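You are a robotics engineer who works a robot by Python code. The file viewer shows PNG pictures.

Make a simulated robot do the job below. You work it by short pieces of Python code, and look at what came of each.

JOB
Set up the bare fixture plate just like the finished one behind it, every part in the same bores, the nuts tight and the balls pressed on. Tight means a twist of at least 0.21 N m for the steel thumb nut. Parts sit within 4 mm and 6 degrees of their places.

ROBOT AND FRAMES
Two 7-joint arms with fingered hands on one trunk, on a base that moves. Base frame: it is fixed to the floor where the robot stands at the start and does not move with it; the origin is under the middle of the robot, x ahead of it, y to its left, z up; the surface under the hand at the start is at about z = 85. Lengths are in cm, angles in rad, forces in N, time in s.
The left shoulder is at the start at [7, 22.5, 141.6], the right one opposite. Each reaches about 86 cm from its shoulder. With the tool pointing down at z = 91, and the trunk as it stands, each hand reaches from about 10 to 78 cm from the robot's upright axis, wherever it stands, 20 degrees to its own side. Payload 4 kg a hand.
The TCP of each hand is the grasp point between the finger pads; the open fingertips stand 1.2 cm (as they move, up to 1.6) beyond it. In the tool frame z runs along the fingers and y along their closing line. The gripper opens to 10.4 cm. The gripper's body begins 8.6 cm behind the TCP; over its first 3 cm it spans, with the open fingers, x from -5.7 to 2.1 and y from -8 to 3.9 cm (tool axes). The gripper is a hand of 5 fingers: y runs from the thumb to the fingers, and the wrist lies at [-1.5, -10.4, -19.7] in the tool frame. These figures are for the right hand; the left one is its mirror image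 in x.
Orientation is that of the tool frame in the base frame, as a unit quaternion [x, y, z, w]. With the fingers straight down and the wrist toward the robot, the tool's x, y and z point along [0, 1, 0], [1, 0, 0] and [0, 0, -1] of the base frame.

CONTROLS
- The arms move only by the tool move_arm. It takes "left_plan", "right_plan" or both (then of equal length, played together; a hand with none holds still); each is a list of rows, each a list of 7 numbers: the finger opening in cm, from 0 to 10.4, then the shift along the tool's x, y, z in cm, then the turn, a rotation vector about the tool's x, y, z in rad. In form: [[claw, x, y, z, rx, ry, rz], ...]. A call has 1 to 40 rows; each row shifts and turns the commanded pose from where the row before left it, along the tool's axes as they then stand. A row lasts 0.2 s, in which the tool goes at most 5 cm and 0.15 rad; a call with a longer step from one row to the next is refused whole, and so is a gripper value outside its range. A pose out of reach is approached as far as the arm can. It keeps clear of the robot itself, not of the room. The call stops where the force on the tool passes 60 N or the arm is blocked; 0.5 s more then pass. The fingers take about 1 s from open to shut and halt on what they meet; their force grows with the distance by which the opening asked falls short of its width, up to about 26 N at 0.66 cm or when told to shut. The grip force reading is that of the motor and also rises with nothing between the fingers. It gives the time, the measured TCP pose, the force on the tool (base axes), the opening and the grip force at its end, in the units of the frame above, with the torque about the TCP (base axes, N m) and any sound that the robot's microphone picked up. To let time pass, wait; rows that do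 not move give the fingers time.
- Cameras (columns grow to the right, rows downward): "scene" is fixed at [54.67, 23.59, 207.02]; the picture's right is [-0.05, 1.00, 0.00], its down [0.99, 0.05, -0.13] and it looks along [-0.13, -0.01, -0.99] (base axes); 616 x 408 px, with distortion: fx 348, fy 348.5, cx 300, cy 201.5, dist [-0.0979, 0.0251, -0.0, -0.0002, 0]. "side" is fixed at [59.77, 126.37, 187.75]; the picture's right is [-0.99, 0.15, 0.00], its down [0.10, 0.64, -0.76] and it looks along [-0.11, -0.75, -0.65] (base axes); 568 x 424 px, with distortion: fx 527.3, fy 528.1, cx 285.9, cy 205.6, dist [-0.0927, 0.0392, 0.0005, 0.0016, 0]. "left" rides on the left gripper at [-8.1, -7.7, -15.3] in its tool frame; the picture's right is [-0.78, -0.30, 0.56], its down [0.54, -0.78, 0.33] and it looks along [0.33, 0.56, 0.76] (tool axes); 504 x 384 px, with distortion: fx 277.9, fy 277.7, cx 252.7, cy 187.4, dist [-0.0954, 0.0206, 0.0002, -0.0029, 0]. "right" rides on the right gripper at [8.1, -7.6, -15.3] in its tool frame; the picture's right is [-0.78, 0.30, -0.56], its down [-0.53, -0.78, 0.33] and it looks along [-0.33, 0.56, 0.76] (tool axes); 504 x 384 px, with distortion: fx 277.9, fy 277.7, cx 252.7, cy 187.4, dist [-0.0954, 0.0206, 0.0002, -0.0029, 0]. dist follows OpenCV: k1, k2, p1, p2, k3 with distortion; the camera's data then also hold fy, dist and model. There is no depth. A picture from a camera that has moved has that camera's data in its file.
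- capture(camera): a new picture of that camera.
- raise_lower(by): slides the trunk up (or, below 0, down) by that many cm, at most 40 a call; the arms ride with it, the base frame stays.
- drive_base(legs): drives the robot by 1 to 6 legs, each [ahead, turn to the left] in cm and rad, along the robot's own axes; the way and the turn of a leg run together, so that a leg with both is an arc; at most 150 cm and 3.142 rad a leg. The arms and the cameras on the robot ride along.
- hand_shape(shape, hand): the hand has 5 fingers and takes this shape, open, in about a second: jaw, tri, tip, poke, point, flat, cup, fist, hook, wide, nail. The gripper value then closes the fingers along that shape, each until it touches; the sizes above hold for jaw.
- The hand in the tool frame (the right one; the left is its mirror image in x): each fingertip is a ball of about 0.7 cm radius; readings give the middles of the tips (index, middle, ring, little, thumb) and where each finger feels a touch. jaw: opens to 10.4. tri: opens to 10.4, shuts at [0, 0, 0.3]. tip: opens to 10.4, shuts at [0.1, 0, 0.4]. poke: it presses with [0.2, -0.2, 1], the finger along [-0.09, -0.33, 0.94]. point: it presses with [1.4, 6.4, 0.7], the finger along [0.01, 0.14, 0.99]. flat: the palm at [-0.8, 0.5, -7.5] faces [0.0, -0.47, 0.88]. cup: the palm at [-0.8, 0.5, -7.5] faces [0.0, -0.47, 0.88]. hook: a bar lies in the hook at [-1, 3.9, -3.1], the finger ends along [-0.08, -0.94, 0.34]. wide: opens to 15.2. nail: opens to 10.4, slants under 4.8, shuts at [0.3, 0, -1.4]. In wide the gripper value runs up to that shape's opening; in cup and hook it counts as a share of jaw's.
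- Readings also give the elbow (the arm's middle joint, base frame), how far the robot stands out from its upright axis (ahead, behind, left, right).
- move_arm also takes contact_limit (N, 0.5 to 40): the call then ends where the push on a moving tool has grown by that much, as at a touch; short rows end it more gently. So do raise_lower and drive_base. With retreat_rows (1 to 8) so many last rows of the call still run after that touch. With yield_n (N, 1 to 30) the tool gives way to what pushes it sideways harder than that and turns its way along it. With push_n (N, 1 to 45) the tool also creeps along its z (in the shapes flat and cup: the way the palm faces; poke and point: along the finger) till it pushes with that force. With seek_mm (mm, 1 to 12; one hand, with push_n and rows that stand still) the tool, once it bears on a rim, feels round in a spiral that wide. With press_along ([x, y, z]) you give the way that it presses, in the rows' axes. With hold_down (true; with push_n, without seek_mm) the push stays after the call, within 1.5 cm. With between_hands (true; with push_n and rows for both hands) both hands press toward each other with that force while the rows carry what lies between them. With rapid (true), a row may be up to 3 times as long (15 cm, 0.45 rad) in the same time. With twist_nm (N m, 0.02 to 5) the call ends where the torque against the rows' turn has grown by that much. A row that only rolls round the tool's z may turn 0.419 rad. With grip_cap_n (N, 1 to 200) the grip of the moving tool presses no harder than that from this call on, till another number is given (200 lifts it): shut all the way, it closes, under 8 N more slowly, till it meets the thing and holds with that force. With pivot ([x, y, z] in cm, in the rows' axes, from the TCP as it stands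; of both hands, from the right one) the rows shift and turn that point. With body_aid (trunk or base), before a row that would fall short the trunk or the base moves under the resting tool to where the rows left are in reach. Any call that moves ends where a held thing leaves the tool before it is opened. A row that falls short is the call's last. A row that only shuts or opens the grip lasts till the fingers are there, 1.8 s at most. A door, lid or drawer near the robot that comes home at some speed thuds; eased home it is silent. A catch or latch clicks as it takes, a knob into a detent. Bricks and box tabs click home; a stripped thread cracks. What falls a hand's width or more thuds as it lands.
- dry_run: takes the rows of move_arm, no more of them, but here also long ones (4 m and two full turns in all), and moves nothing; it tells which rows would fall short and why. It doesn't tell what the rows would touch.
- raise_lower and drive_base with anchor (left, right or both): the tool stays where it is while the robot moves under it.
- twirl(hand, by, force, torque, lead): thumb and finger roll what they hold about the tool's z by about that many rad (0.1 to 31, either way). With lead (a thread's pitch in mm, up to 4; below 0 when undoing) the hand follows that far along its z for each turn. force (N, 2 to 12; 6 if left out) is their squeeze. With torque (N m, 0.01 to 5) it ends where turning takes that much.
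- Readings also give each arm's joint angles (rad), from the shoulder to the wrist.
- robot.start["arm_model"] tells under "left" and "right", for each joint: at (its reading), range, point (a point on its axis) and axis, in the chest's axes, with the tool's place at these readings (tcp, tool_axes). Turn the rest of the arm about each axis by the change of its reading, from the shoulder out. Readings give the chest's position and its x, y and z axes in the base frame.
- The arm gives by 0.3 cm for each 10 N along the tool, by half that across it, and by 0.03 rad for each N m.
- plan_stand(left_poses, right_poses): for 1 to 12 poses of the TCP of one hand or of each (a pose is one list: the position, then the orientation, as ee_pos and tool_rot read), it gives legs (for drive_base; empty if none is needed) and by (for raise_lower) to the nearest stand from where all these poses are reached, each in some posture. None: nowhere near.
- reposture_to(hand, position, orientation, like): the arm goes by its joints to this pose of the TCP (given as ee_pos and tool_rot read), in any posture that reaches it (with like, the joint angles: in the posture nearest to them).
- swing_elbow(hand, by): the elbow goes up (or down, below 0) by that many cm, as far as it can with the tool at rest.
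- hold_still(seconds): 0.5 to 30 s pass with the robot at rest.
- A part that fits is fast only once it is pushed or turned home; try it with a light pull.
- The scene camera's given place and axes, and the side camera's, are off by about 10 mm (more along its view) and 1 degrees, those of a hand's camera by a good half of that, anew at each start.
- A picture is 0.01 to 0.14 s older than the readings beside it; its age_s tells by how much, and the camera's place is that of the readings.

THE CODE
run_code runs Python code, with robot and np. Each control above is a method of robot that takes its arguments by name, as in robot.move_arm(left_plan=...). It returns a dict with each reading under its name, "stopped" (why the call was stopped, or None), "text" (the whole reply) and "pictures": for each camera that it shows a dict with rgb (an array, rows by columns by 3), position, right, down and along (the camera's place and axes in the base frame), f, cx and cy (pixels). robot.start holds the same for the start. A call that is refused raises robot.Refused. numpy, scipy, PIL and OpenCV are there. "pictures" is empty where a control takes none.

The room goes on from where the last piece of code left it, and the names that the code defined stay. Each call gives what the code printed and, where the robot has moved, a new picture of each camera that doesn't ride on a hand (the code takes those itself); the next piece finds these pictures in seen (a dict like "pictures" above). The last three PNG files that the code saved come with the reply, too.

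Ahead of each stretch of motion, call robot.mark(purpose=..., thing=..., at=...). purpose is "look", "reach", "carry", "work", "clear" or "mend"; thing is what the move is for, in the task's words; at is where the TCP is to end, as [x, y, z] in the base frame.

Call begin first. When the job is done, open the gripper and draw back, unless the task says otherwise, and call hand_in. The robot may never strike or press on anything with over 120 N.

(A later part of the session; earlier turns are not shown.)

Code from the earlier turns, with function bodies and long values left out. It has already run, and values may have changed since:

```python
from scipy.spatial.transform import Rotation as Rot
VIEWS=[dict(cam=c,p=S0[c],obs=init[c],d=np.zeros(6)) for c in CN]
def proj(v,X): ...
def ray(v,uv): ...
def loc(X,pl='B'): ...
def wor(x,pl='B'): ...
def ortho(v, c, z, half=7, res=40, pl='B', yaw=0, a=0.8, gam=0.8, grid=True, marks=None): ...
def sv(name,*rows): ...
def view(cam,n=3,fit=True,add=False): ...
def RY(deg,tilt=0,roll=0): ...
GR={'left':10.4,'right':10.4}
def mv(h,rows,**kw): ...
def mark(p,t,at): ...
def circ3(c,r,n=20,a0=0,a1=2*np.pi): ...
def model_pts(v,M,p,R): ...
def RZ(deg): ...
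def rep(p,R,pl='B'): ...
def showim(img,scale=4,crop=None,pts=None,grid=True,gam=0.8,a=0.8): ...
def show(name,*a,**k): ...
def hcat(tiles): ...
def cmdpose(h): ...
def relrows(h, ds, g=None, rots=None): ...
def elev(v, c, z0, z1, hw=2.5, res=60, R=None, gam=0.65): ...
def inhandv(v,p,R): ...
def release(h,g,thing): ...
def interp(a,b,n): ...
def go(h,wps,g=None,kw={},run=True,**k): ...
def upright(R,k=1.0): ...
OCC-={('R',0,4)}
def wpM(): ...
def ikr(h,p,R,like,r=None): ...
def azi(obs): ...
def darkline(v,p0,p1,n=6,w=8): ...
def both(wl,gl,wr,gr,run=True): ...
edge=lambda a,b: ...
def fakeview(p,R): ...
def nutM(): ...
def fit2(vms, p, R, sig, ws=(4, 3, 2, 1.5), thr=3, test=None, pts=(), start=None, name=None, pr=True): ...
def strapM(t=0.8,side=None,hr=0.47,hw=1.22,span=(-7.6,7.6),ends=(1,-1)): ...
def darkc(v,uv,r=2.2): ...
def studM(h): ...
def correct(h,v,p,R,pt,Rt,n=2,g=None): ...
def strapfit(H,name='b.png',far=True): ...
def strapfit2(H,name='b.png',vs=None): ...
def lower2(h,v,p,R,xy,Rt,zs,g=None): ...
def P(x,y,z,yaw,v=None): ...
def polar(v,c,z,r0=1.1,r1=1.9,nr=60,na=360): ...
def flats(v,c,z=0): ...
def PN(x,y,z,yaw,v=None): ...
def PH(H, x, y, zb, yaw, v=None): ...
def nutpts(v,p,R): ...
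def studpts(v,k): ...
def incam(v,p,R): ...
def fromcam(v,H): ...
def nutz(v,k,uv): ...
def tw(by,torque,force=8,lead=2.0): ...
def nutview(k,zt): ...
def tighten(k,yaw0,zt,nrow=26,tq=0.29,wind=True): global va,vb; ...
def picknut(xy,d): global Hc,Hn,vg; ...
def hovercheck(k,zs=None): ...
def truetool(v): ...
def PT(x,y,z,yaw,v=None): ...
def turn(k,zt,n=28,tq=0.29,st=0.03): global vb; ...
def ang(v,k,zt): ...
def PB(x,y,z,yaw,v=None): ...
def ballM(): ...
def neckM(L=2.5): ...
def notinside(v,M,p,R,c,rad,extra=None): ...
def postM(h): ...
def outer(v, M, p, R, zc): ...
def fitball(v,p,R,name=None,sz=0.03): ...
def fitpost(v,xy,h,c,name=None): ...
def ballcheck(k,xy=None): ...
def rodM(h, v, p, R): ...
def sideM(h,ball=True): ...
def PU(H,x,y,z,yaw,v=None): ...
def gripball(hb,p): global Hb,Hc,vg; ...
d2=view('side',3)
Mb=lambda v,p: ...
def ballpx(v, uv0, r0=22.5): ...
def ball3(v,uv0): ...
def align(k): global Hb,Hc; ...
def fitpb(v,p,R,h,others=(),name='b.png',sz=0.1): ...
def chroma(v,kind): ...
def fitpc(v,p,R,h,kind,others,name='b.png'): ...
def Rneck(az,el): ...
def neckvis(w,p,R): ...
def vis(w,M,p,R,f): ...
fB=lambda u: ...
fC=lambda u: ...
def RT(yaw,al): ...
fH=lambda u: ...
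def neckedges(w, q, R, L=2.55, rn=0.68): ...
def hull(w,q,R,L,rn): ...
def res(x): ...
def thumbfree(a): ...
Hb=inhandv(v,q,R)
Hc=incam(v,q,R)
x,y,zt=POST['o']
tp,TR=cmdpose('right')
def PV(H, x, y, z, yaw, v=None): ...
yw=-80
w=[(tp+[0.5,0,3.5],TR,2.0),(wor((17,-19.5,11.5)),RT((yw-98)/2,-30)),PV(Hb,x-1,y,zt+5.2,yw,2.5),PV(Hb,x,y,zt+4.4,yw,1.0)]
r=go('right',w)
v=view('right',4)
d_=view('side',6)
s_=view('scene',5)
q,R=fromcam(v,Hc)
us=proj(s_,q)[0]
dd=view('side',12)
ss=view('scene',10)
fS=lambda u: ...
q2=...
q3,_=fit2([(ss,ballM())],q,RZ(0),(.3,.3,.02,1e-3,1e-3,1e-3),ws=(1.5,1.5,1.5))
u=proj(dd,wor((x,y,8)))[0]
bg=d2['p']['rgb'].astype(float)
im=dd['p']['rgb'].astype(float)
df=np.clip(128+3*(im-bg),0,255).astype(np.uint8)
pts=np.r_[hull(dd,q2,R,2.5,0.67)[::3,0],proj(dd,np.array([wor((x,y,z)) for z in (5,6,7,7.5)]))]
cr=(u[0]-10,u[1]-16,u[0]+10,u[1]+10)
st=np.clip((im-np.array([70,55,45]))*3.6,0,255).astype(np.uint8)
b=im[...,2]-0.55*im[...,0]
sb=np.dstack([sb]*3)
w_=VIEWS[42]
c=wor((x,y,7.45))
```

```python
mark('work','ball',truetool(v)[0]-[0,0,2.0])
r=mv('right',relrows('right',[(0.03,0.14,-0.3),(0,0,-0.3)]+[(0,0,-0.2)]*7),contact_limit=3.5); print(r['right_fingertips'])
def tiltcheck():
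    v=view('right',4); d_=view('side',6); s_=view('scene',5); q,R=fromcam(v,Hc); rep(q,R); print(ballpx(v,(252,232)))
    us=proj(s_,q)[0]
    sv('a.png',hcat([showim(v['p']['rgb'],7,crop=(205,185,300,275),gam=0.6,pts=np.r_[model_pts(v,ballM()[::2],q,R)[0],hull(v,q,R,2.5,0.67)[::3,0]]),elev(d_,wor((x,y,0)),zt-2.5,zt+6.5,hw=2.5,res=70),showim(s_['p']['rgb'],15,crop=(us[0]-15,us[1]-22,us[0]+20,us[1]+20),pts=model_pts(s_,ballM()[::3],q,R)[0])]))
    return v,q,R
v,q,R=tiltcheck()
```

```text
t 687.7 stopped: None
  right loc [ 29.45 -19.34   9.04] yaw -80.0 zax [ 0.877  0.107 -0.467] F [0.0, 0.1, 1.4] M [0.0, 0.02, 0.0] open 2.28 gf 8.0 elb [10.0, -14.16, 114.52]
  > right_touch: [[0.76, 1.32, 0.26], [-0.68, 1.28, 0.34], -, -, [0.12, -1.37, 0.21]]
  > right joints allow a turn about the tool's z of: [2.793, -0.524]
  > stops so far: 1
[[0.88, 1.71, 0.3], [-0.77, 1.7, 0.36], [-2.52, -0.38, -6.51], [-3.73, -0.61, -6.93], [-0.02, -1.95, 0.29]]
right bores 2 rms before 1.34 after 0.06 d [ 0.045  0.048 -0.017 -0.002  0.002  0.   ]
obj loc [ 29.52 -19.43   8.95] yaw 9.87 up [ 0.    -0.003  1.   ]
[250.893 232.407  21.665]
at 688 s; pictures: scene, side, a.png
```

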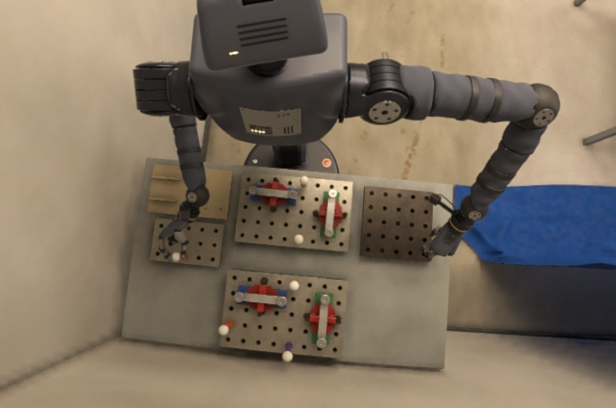

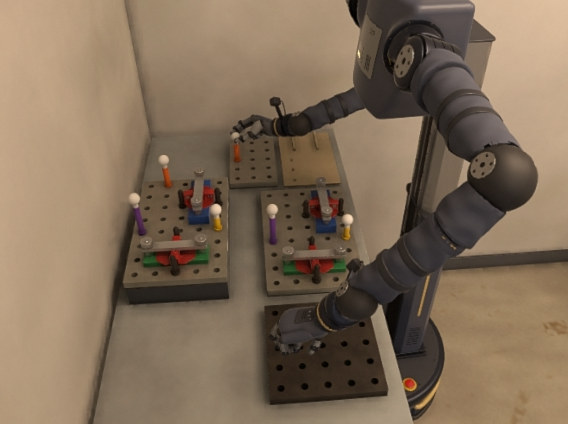

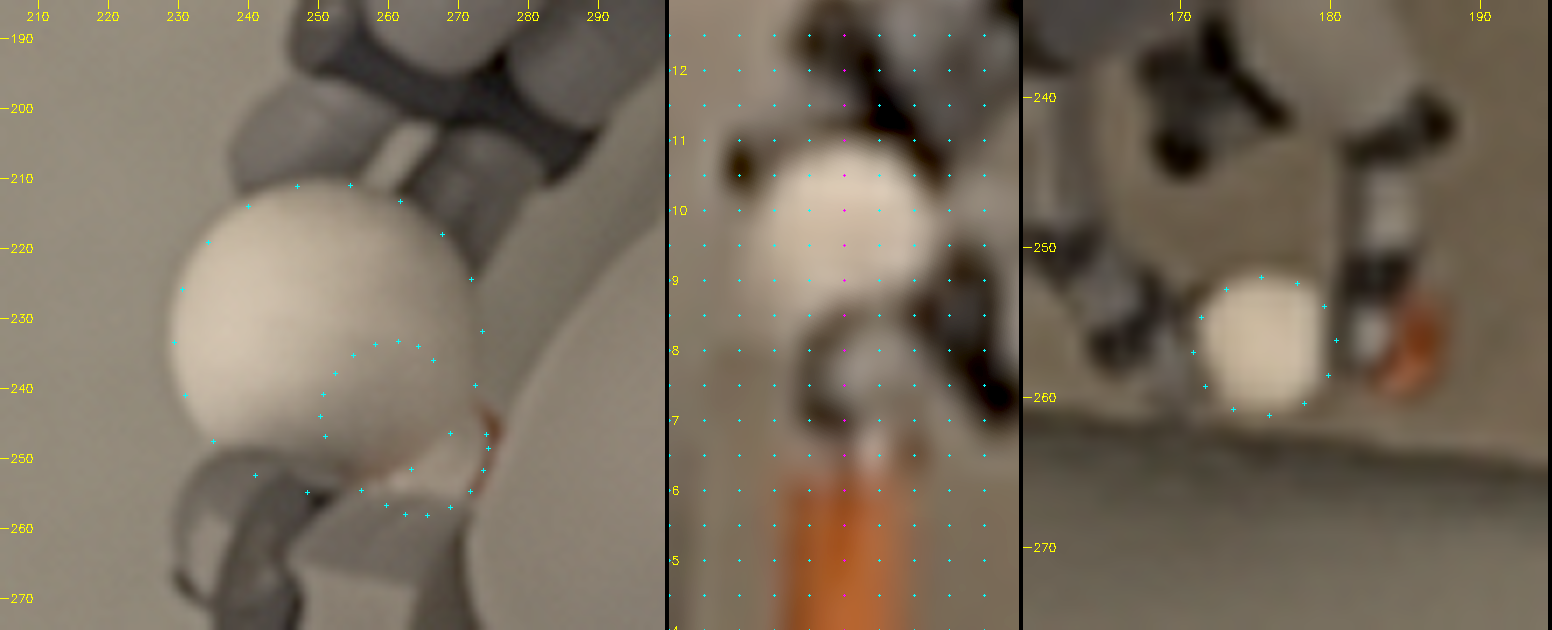

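```python
r=mv('right',relrows('right',[(0,0,-0.1)]*4),contact_limit=5); print(r['right_fingertips'])
v,q,R=tiltcheck()
```

```text
t 688.8 stopped: None
  right loc [ 29.3  -19.32   8.77] yaw -80.0 zax [ 0.878  0.106 -0.468] F [0.4, -0.9, 5.9] M [-0.05, -0.02, 0.04] open 2.29 gf 8.4 elb [10.22, -14.61, 114.55]
  > right_touch: [[0.69, 1.27, 0.31], [-0.53, 1.32, 0.2], -, -, [0.21, -1.35, 0.16]]
  > right joints allow a turn about the tool's z of: [2.793, -0.349]
  > heard: snap
  > stops so far: 1
[[0.96, 1.77, 0.38], [-0.77, 1.7, 0.36], [-2.52, -0.38, -6.51], [-3.73, -0.61, -6.93], [0.02, -1.91, 0.19]]
right bores 2 rms before 0.27 after 0.06 d [-0.005  0.001 -0.025 -0.001 -0.     0.   ]
obj loc [ 29.52 -19.43   8.66] yaw 9.85 up [-0.006  0.001  1.   ]
[250.163 231.158  21.871]
at 689 s; pictures: scene, side, a.png
```

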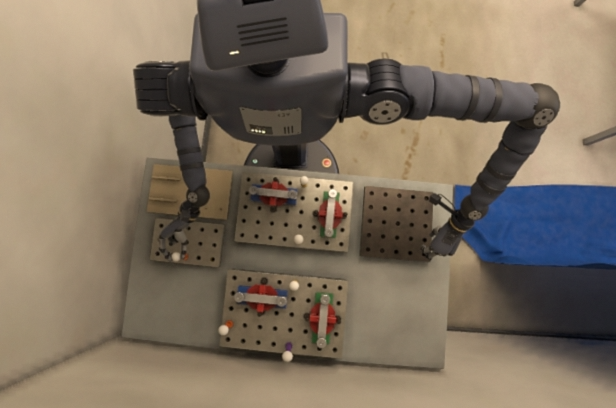

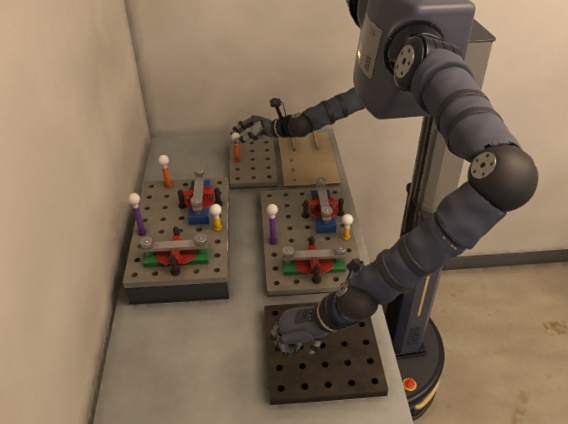

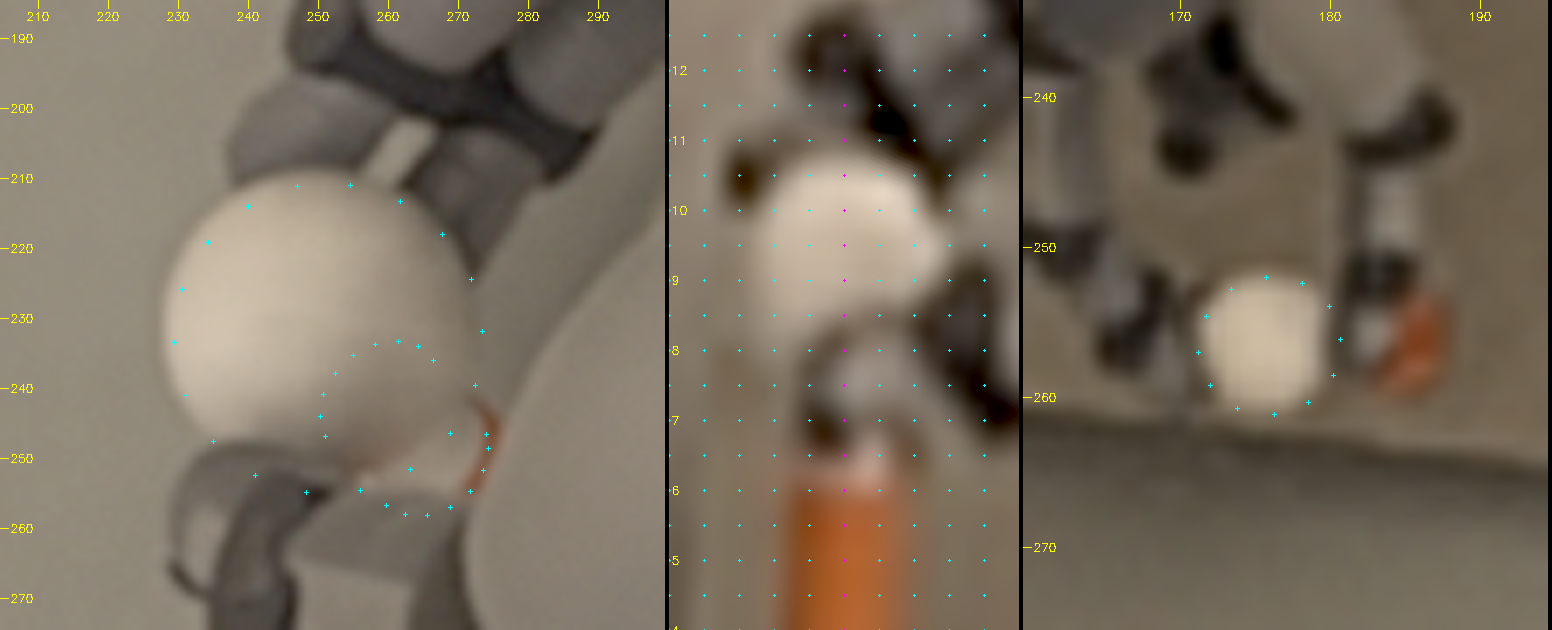

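```python
r=release('right',4.5,'ball')
cb=wor((29.47,-19.5,9.12)); tp,TR=cmdpose('right'); OFFB=np.array((0.03,0.2,-0.25)); Rt=RY(-62)
h0=TR.T@(cb-tp); print(h0)
w=[]
for k,(a,Q) in enumerate(interp((h0,TR),(OFFB,Rt),4)): w.append((cb-Q@a,Q,1.0))
mark('reach','orange post with its ball',w[-1][0])
r=go('right',w); print(r['right_fingertips'])
v=view('right',3,add=True)
def thumbfree(a): return not (a[0]>276 and a[1]>236)
p,_=fit2([(v,vis(v,ballM(),cb,R,thumbfree))],cb,RZ(0),(.2,.2,.02,1e-3,1e-3,1e-3),ws=(4,2,1.5)); hb=inhandv(v,p,R)[0]; print(loc(p),hb)
p,R=fitpc(v,p,RZ(0),6.5,'o',(),name=None); print(inhandv(v,p,R)[0])
d_=view('side',4)
sv('a.png',hcat([showim(v['p']['rgb'],6,crop=(165,180,305,295),gam=0.6,pts=model_pts(v,rodM(6.5,v,p,R),p,R)[0]),elev(d_,wor((x,y,0)),-1,12,hw=2,res=52),elev(d_,wor((15,0,0),'F'),-1,12,hw=2,res=52)]))
```

```text
t 691.4 stopped: None
  right loc [ 29.31 -19.31   8.82] yaw -80.0 zax [ 0.878  0.106 -0.468] F [-0.3, 0.2, -0.3] M [-0.05, 0.01, 0.02] open 4.43 gf 0.1 elb [10.17, -14.58, 114.53]
  > left_mean force: [0.05, 0.01, -0.01]
  > right_mean force: [0.21, -0.08, 0.56]
  > right joints allow a turn about the tool's z of: [2.793, -0.349]
  > stops so far: 1
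[ 0.512  0.207 -0.065]
  sim elbow y min -21.2 max -15.0, z min 114.4, wrist y min -9.5, margin 0.24, end [ 24. -21. 114.] [-0.03  0.5  -0.34  1.89 -0.19 -1.66  1.53]
t 693.9 stopped: None
  right loc [ 29.56 -19.24   8.83] yaw -62.0 zax [-0.002 -0.002 -1.   ] F [-0.2, -0.3, -0.7] M [0.04, -0.02, -0.01] open 4.47 gf 0.0 elb [24.36, -20.79, 114.7]
  > right joints allow a turn about the tool's z of: [1.222, -1.571]
  > stops so far: 1
[[0.9, 2.93, 0.43], [-0.86, 2.91, 0.5], [-2.51, -0.71, -5.51], [-3.52, -0.79, -6.24], [0.01, -2.99, 0.33]]
right bores 4 rms before 1.12 after 0.05 d [-0.031 -0.048 -0.006  0.002 -0.002  0.001]
fit [ 0.039  0.047 -0.001  0.     0.     0.   ] sd [0.016 0.025 0.02  0.001 0.001 0.001] n [31] med 0.19
[ 29.509 -19.453   9.119] [ 0.059  0.098 -0.3  ]
fit [ 0.003  0.01   0.012 -0.003  0.002  0.   ] sd [0.021 0.06  0.08  0.005 0.003 0.001] n [35, 31] med 0.18
obj loc [ 29.51 -19.44   9.13] yaw -0.00 up [0.002 0.003 1.   ]
collar [ 29.497 -19.471   0.011] tip [ 29.495 -19.475  -1.489]
[ 0.066  0.09  -0.312]
at 694 s; pictures: scene, side, a.png
```

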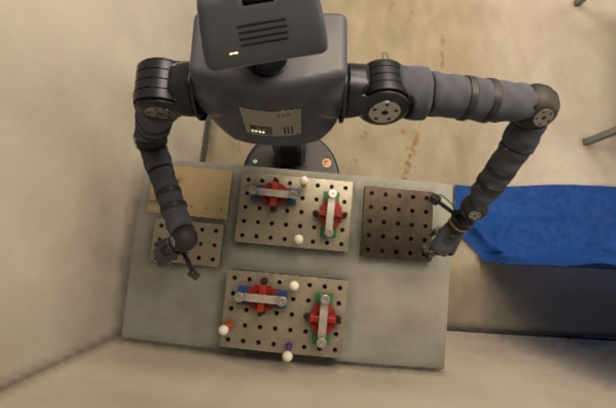

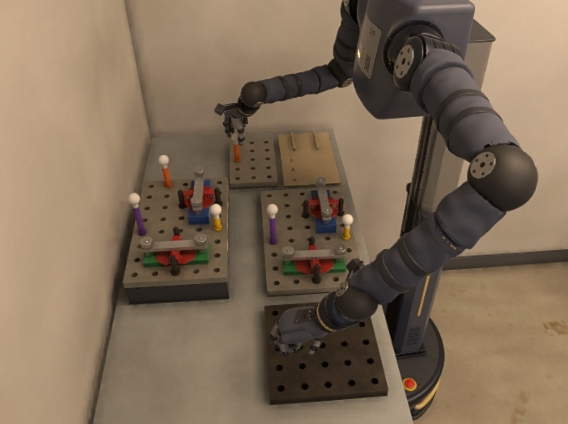

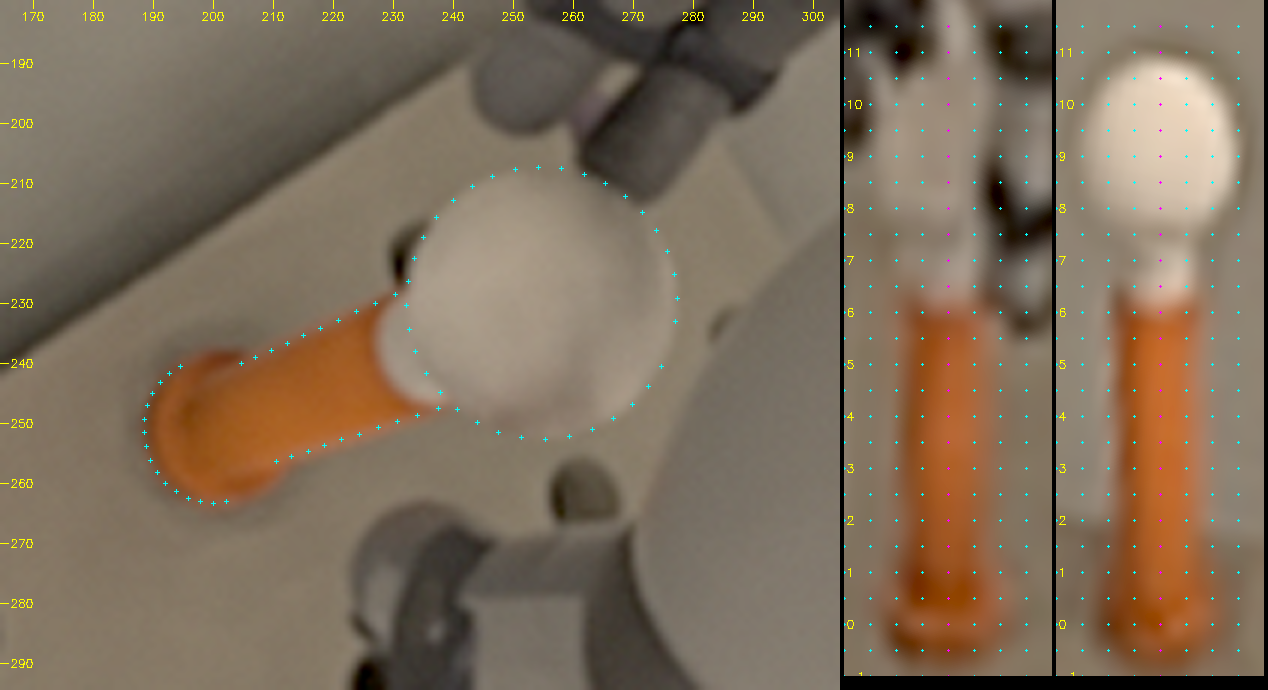

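```python
r=mv('right',[[GR['right'],0.03,-0.13,0,0,0,0],[0,0,0,0,0,0,0]],grip_cap_n=9); print(r['right_fingertips'])
mark('carry','orange post with its ball',wor((15,0,8.7)))
r=mv('right',relrows('right',[(0,0,0.4),(0,0,0.7),(0,0,0.9),(0,0,0.9)]),contact_limit=8); print(r['right_fingertips'])
v=view('right',3); d_=view('side',4)
sv('a.png',hcat([showim(v['p']['rgb'],6,crop=(165,180,305,295),gam=0.6),elev(d_,wor((x,y,0)),-1,15,hw=2.5,res=42)]))
```

```text
t 695.9 stopped: None
  right loc [ 29.5  -19.23   8.72] yaw -62.0 zax [-0.002 -0.002 -1.   ] F [-0.1, -0.5, 0.7] M [-0.02, -0.02, 0.02] open 1.91 gf 9.0 elb [24.36, -20.79, 114.7]
  > right_touch: [[0.65, 1.0, 0.32], [-0.76, 1.06, 0.19], -, -, [-0.14, -1.31, 0.09]]
  > right joints allow a turn about the tool's z of: [1.222, -1.571]
  > stops so far: 1
[[0.88, 1.3, 0.4], [-0.94, 1.54, 0.4], [-2.43, -0.69, -6.04], [-3.59, -0.81, -6.78], [-0.01, -2.02, 0.33]]
t 697.4 stopped: None
  right loc [ 29.42 -19.12  11.78] yaw -62.0 zax [ 0.    -0.002 -1.   ] F [0.1, 0.0, -1.3] M [0.0, -0.01, -0.02] open 1.77 gf 8.3 elb [24.55, -21.16, 114.89]
  > right_touch: [[0.64, 1.04, 0.34], [-0.72, 1.04, 0.31], -, -, [-0.11, -1.32, 0.11]]
  > right joints allow a turn about the tool's z of: [1.047, -1.745]
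  > stops so far: 1
[[0.88, 1.3, 0.4], [-0.94, 1.54, 0.4], [-2.48, -0.5, -6.7], [-3.68, -0.63, -7.11], [0.08, -1.89, 0.22]]
right bores 5 rms before 1.89 after 0.11 d [-0.094  0.063  0.069 -0.002 -0.004  0.003]
at 697 s; pictures: scene, side, a.png
```

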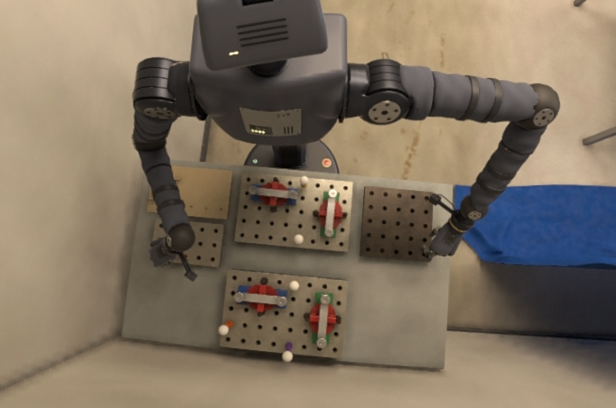

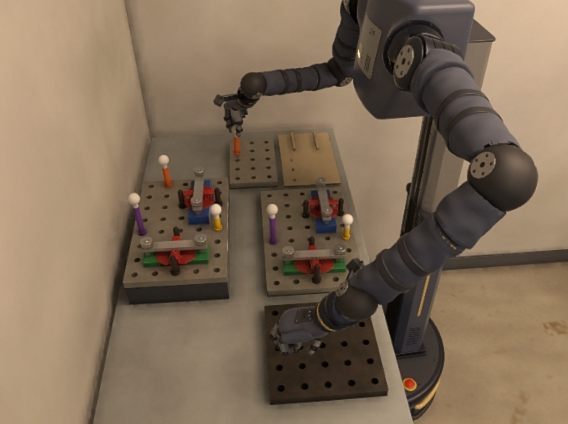

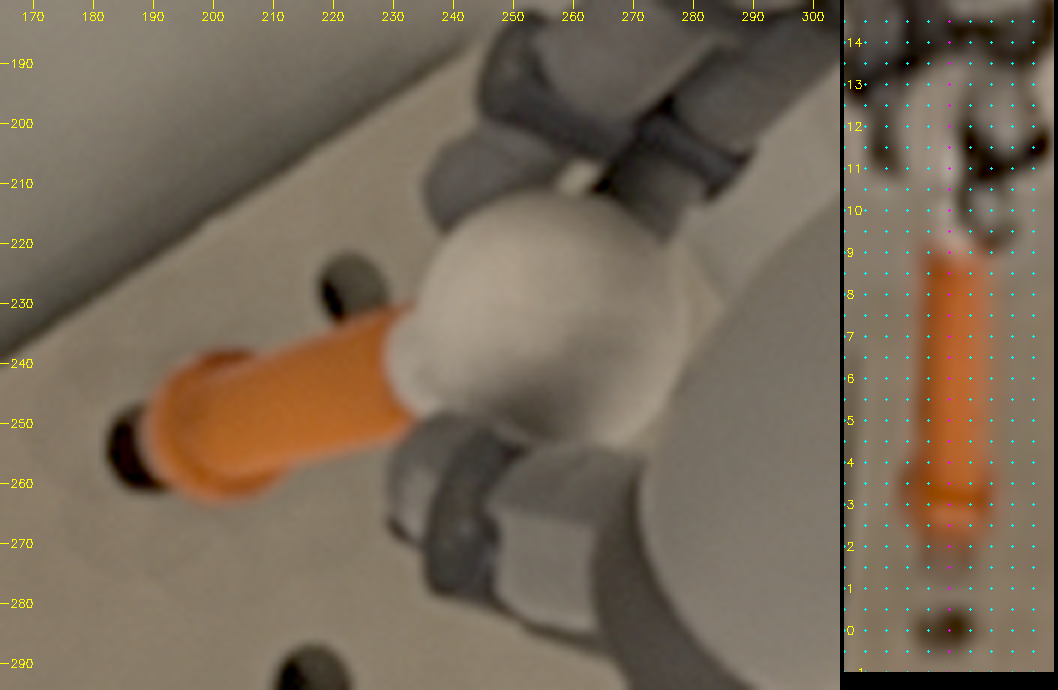

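```python
def thumbfree(a): return not (a[0]>229 and a[1]>247.5) and not (a[0]>275 and a[1]>228)
c=ballpx(v,(256,233),22.5); print(c); t,d=ray(v,c[:2]); q=t+d[0]*18.75
p,R=fitpc(v,q,RZ(0),6.5,'o',(d_,),name=None); Hb=inhandv(v,p,R); Hc=incam(v,p,R); print(Hb[0],Hb[1][:,2])
w=[PU(Hb,26,-15,12.2,-54,2.5),PU(Hb,16.5,-2,12.2,-28,3),PU(Hb,15,0,11.9,-25,1.3),PU(Hb,15,0,11.25,-25,0.9)]
mark('carry','orange post with its ball',w[-1][0]-[0,0,2.15])
r=go('right',w); print(r['right_fingertips'])
OCC.discard(('R',2,2)); OCC.add(('B',3,0))
v=view('right',3,add=True); p,R=fromcam(v,Hc); rep(p,R); d_=view('side',4); print(ballpx(v,c[:2],22.5))
p,R=fitpc(v,p,R,6.5,'o',(d_,))
sv('a.png',hcat([showim(v['p']['rgb'],6,crop=(165,180,305,295),gam=0.6,pts=model_pts(v,circ3((0,0,0),0.78,20),wor((15,0,0)),RZ(0))[0]),elev(d_,wor((15,0,0)),-1,14,hw=2,res=46)]))
```

```text
[256.611 234.154  22.644]
fit [ 0.02   0.019  0.044 -0.013 -0.032 -0.   ] sd [0.022 0.079 0.105 0.006 0.004 0.001] n [32, 18, 16] med 0.25
obj loc [ 29.16 -19.27  12.06] yaw 0.01 up [-0.032  0.013  0.999]
collar [ 29.445 -19.388   2.942] tip [ 29.492 -19.407   1.443]
[-0.139 -0.122 -0.35 ] [-0.018 -0.027 -0.999]
  sim elbow y min -21.3 max -18.7, z min 113.6, wrist y min -7.6, margin 0.25, end [ 18. -19. 114.] [-0.19  0.44 -0.87  2.24 -0.49 -1.7   1.36]
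t 700.1 stopped: None
  right loc [14.93 -0.07 11.01] yaw -25.0 zax [-0.033  0.001 -0.999] F [-0.5, 0.0, -1.2] M [-0.04, -0.02, 0.01] open 1.71 gf 8.7 elb [18.23, -19.37, 113.58]
  > right_touch: [[0.57, 0.72, 0.13], [-0.81, 1.12, 0.19], -, -, [-0.13, -1.36, 0.15]]
  > right joints allow a turn about the tool's z of: [0.873, -5.934]
  > stops so far: 1
[[0.99, 1.09, 0.47], [-0.94, 1.54, 0.4], [-2.48, -0.5, -6.7], [-3.68, -0.63, -7.11], [-0.02, -1.84, 0.19]]
right bores 8 rms before 0.87 after 0.13 d [ 0.044 -0.035 -0.029  0.001  0.002  0.   ]
obj loc [14.72 -0.16 11.32] yaw 37.06 up [ 0.001 -0.003  1.   ]
[263.38  242.665  29.781]
fit [-0.025  0.104 -0.063 -0.019 -0.011 -0.   ] sd [0.027 0.073 0.101 0.006 0.004 0.001] n [33, 20, 16] med 0.28
obj loc [14.64 -0.1  11.26] yaw 37.06 up [-0.019  0.005  1.   ]
collar [14.82  -0.143  2.14 ] tip [14.849 -0.151  0.641]
at 700 s; pictures: scene, side, b.png, a.png
```

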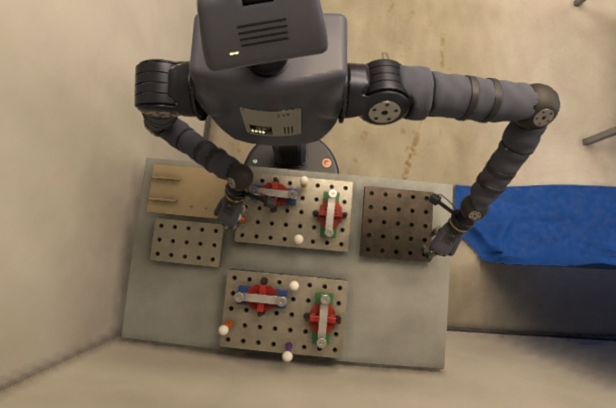

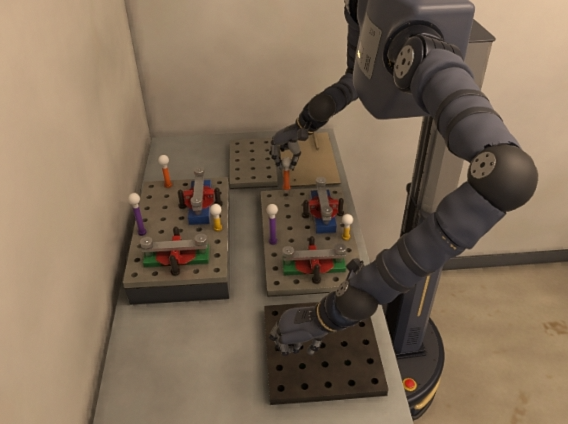

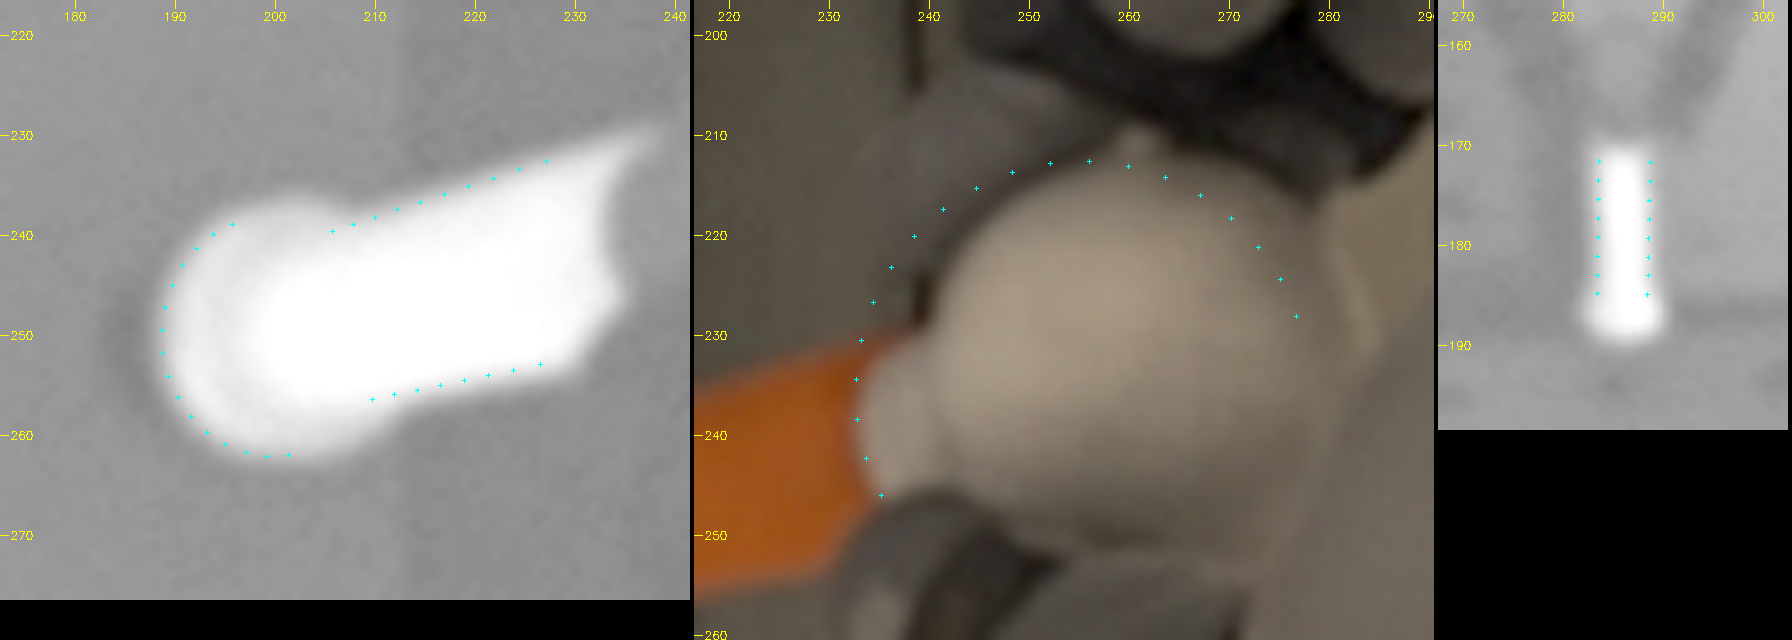

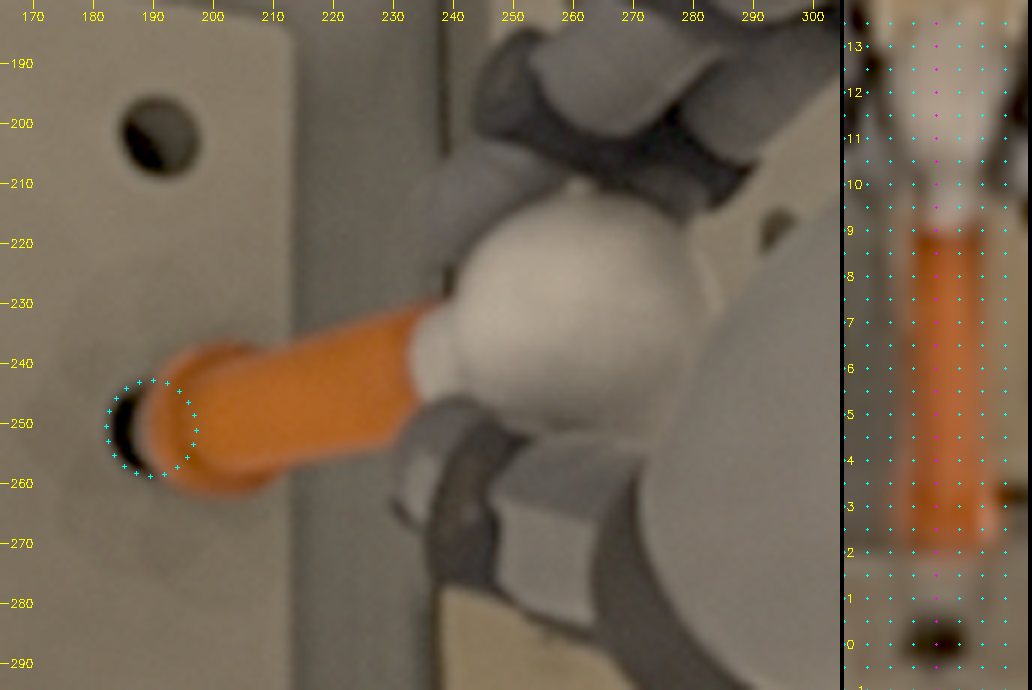

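```python
def thumbfree(a): return not (a[0]>229 and a[1]>243) and not (a[0]>277 and a[1]>214)
t,d=ray(v,(263,234.3)); q=t+d[0]*18.4; print(inhandv(v,q,R)[0])
col=wor((14.75,-0.1,2.6)); zz=(q-col)/np.linalg.norm(q-col); R0=Rot.from_rotvec(np.cross([0,0,1.],zz)).as_matrix()@RZ(0)
p,R=fitpc(v,q,R0,6.5,'o',(d_,)); print(inhandv(v,p,R)[0])
sv('a.png',hcat([elev(d_,wor((15,0,0)),-1,14,hw=2.5,res=60)]))
s_=view('scene',4); u=proj(s_,wor((15,0,3)))[0]
show('c.png',s_['p']['rgb'],16,crop=(u[0]-22,u[1]-18,u[0]+18,u[1]+18),pts=model_pts(s_,circ3((0,0,-8.7),1.1,12),p,R)[0])
```

```text
[-0.343 -0.153 -0.824]
fit [-0.051  0.027 -0.036  0.024 -0.008 -0.   ] sd [0.038 0.076 0.109 0.006 0.005 0.001] n [33, 15, 16] med 0.38
obj loc [14.58 -0.31 11.76] yaw -0.03 up [-0.021 -0.05   0.999]
collar [14.771  0.145  2.657] tip [14.803  0.219  1.159]
[-0.339 -0.209 -0.787]
at 700 s; pictures: b.png, a.png, c.png
```

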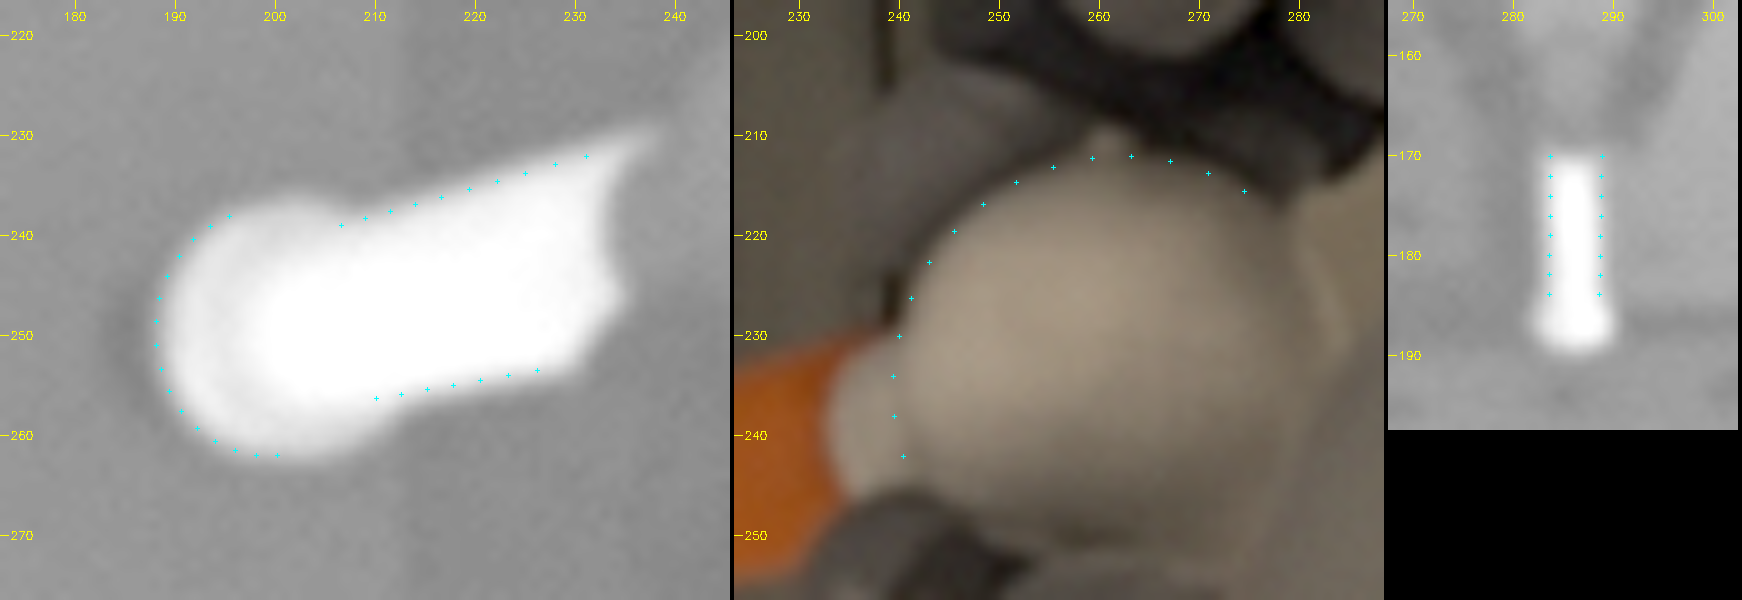

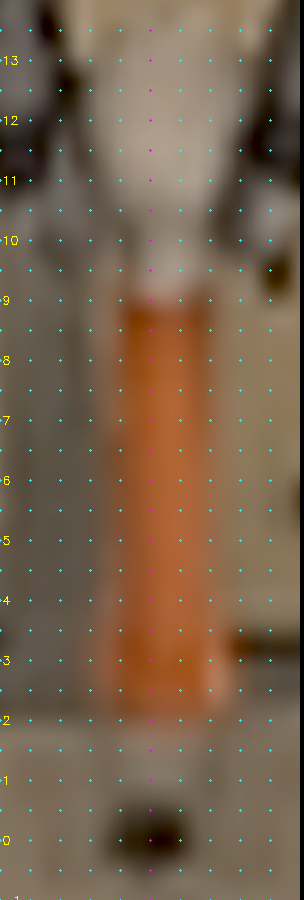

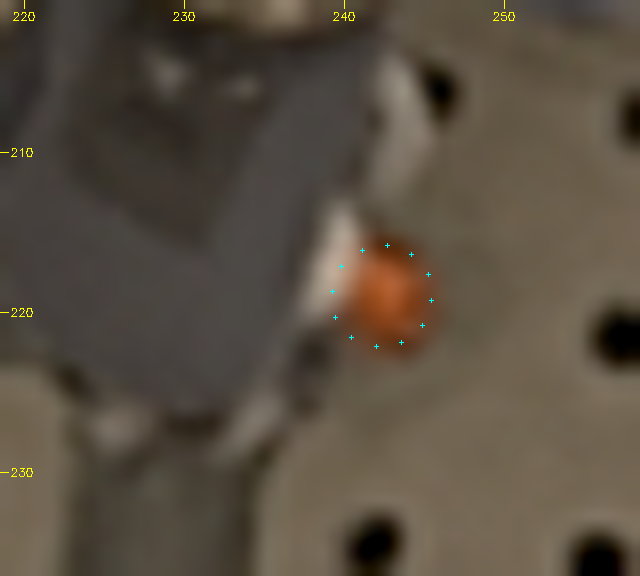

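```python
Hc=incam(v,p,R)
rows=lower2('right',v,p,R,(14.95,-0.02),upright(R,0.9),[11.1])
rows=[[0]+[a/2 for a in rows[0][1:]]]*2
r=mv('right',rows); print(r['right_fingertips'])
v=view('right',3); p,R=fromcam(v,Hc); rep(p,R); d_=view('side',4); s_=view('scene',4)
p,R=fitpc(v,p,R,6.5,'o',(d_,))
u=proj(s_,wor((15,0,3)))[0]
sv('a.png',hcat([showim(v['p']['rgb'],6,crop=(165,180,305,295),gam=0.6,pts=model_pts(v,circ3((0,0,0),0.78,20),wor((15,0,0)),RZ(0))[0]),elev(d_,wor((15,0,0)),-1,14,hw=2,res=46),showim(s_['p']['rgb'],16,crop=(u[0]-12,u[1]-18,u[0]+12,u[1]+18),pts=model_pts(s_,circ3((0,0,-8.7),1.1,12),p,R)[0])]))
```

```text
t 701.0 stopped: None
  right loc [15.47  0.3  10.34] yaw -25.0 zax [-0.054 -0.046 -0.997] F [0.3, -0.1, -2.0] M [-0.04, -0.03, -0.01] open 1.71 gf 9.3 elb [19.31, -17.62, 113.05]
  > right_touch: [[0.63, 0.67, 0.09], [-0.77, 1.15, 0.23], -, -, [-0.11, -1.33, 0.13]]
  > right joints allow a turn about the tool's z of: [0.873, -5.76]
  > stops so far: 1
[[0.99, 1.09, 0.47], [-0.94, 1.54, 0.4], [-2.48, -0.5, -6.7], [-3.68, -0.63, -7.11], [-0.02, -1.84, 0.19]]
right bores 8 rms before 0.72 after 0.13 d [-0.02   0.002  0.096 -0.003 -0.002  0.002]
obj loc [15.08  0.09 11.17] yaw -0.08 up [ 0.001 -0.002  1.   ]
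fit [ 0.     0.007  0.043  0.005 -0.003  0.   ] sd [0.036 0.078 0.105 0.005 0.005 0.001] n [33, 14, 16] med 0.20
obj loc [15.08  0.1  11.22] yaw -0.08 up [-0.002 -0.008  1.   ]
collar [15.092  0.167  2.095] tip [15.094  0.178  0.595]
at 701 s; pictures: scene, side, b.png, a.png
```

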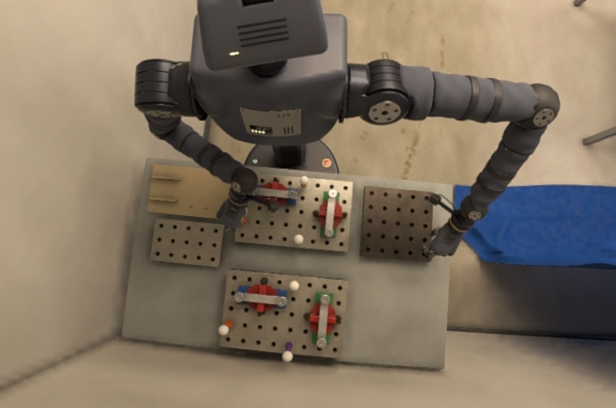

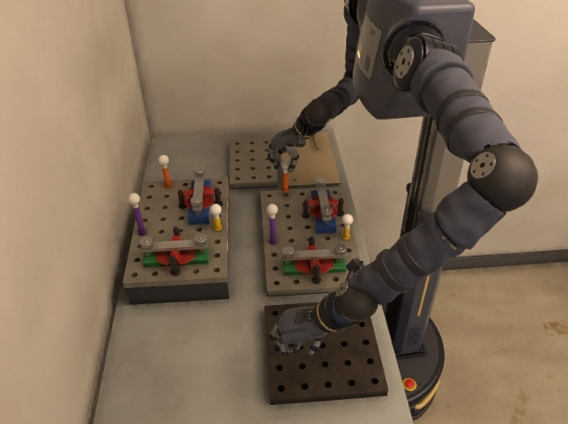

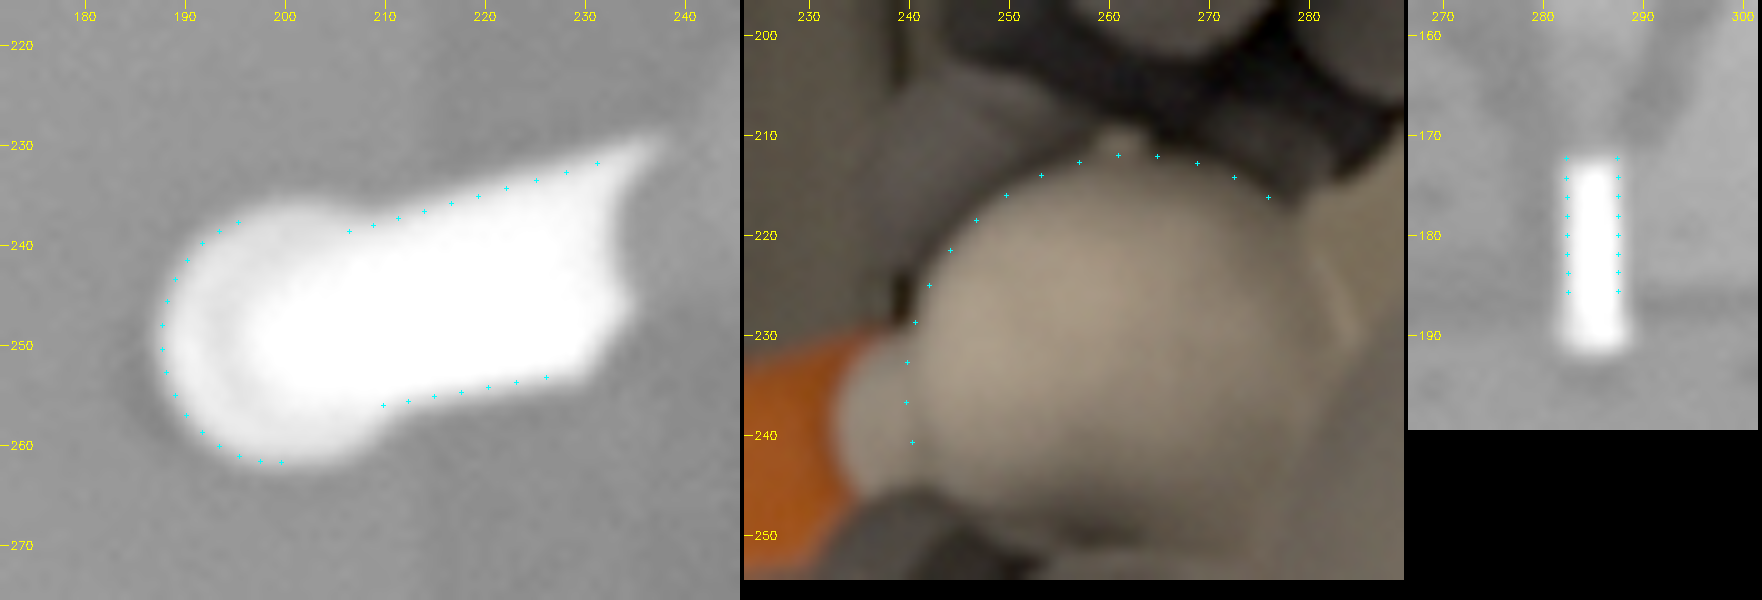

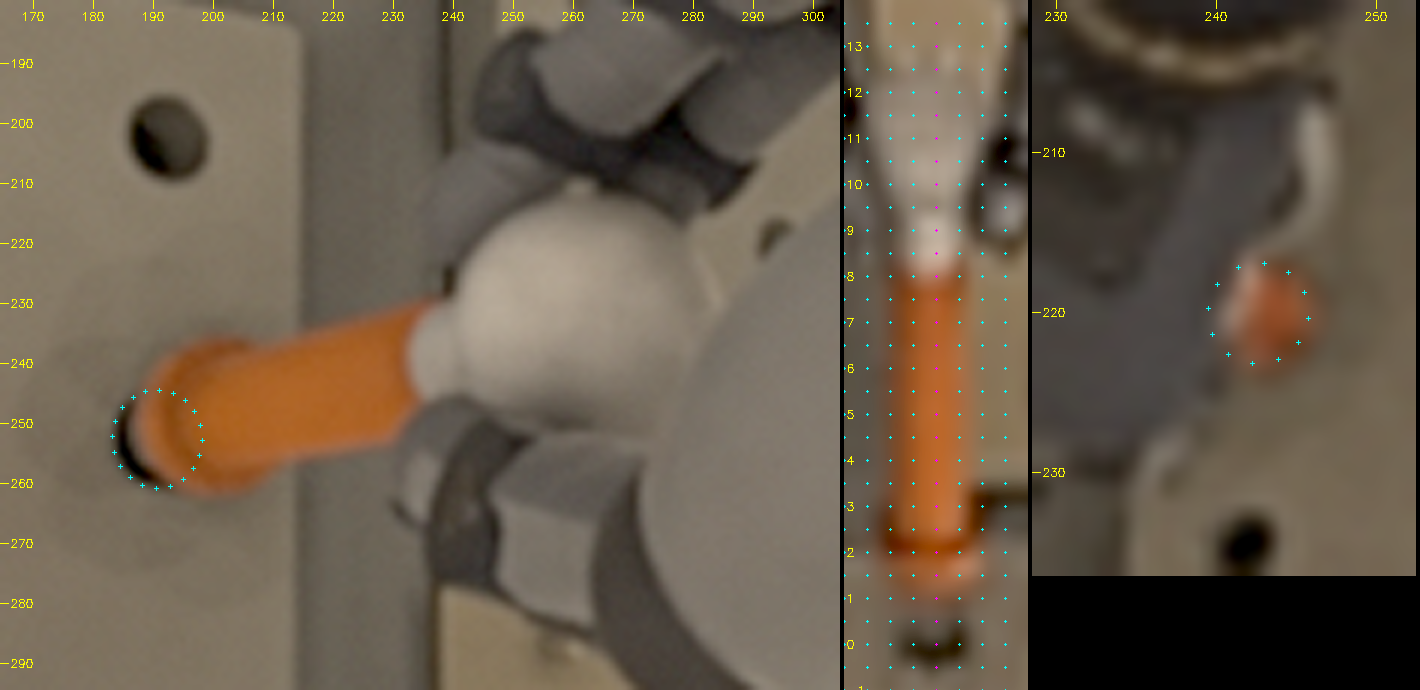

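```python
print(loc(p), R[:,2] if hasattr(R,'shape') else R)
```

```text
[15.075  0.098 11.215] [-0.002 -0.007  1.   ]
at 701 s; pictures: none, as the robot has not moved
```

```python
v=view('right',3); Hc=incam(v,p,R)
r=mv('right',relrows('right',[(-0.1,-0.17,-0.2),(0,0,-0.25),(0,0,-0.25)]+[(0,0,-0.29)]*5),contact_limit=4)
v=view('right',3); p,R=fromcam(v,Hc); print(loc(p))
p,R=fitpc(v,p,R,6.5,'o',(view('side',4),),name='b.png')
```

```text
right bores 8 rms before 0.72 after 0.13 d [-0.022  0.003  0.095 -0.003 -0.002  0.002]
t 703.1 stopped: None
  right loc [15.57  0.07  7.93] yaw -25.0 zax [-0.054 -0.046 -0.997] F [0.4, -0.8, -0.7] M [-0.02, -0.03, 0.03] open 1.54 gf 8.8 elb [18.96, -17.92, 113.36]
  > right_touch: [[0.57, 0.77, -0.54], [-0.77, 0.8, -0.07], -, -, [-0.05, -1.08, -0.64]]
  > right joints allow a turn about the tool's z of: [0.873, -5.76]
  > stops so far: 1
right bores 8 rms before 0.77 after 0.14 d [-0.029  0.034 -0.002 -0.001 -0.001 -0.001]
[15.179 -0.187  8.808]
fit [ 0.022  0.068  0.074 -0.022  0.021  0.   ] sd [0.04  0.08  0.106 0.006 0.005 0.001] n [32, 14, 16] med 0.33
obj loc [15.2  -0.12  8.88] yaw -0.05 up [0.015 0.017 1.   ]
collar [15.066 -0.272 -0.235] tip [15.044 -0.297 -1.735]
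at 703 s; pictures: scene, side, b.png
```

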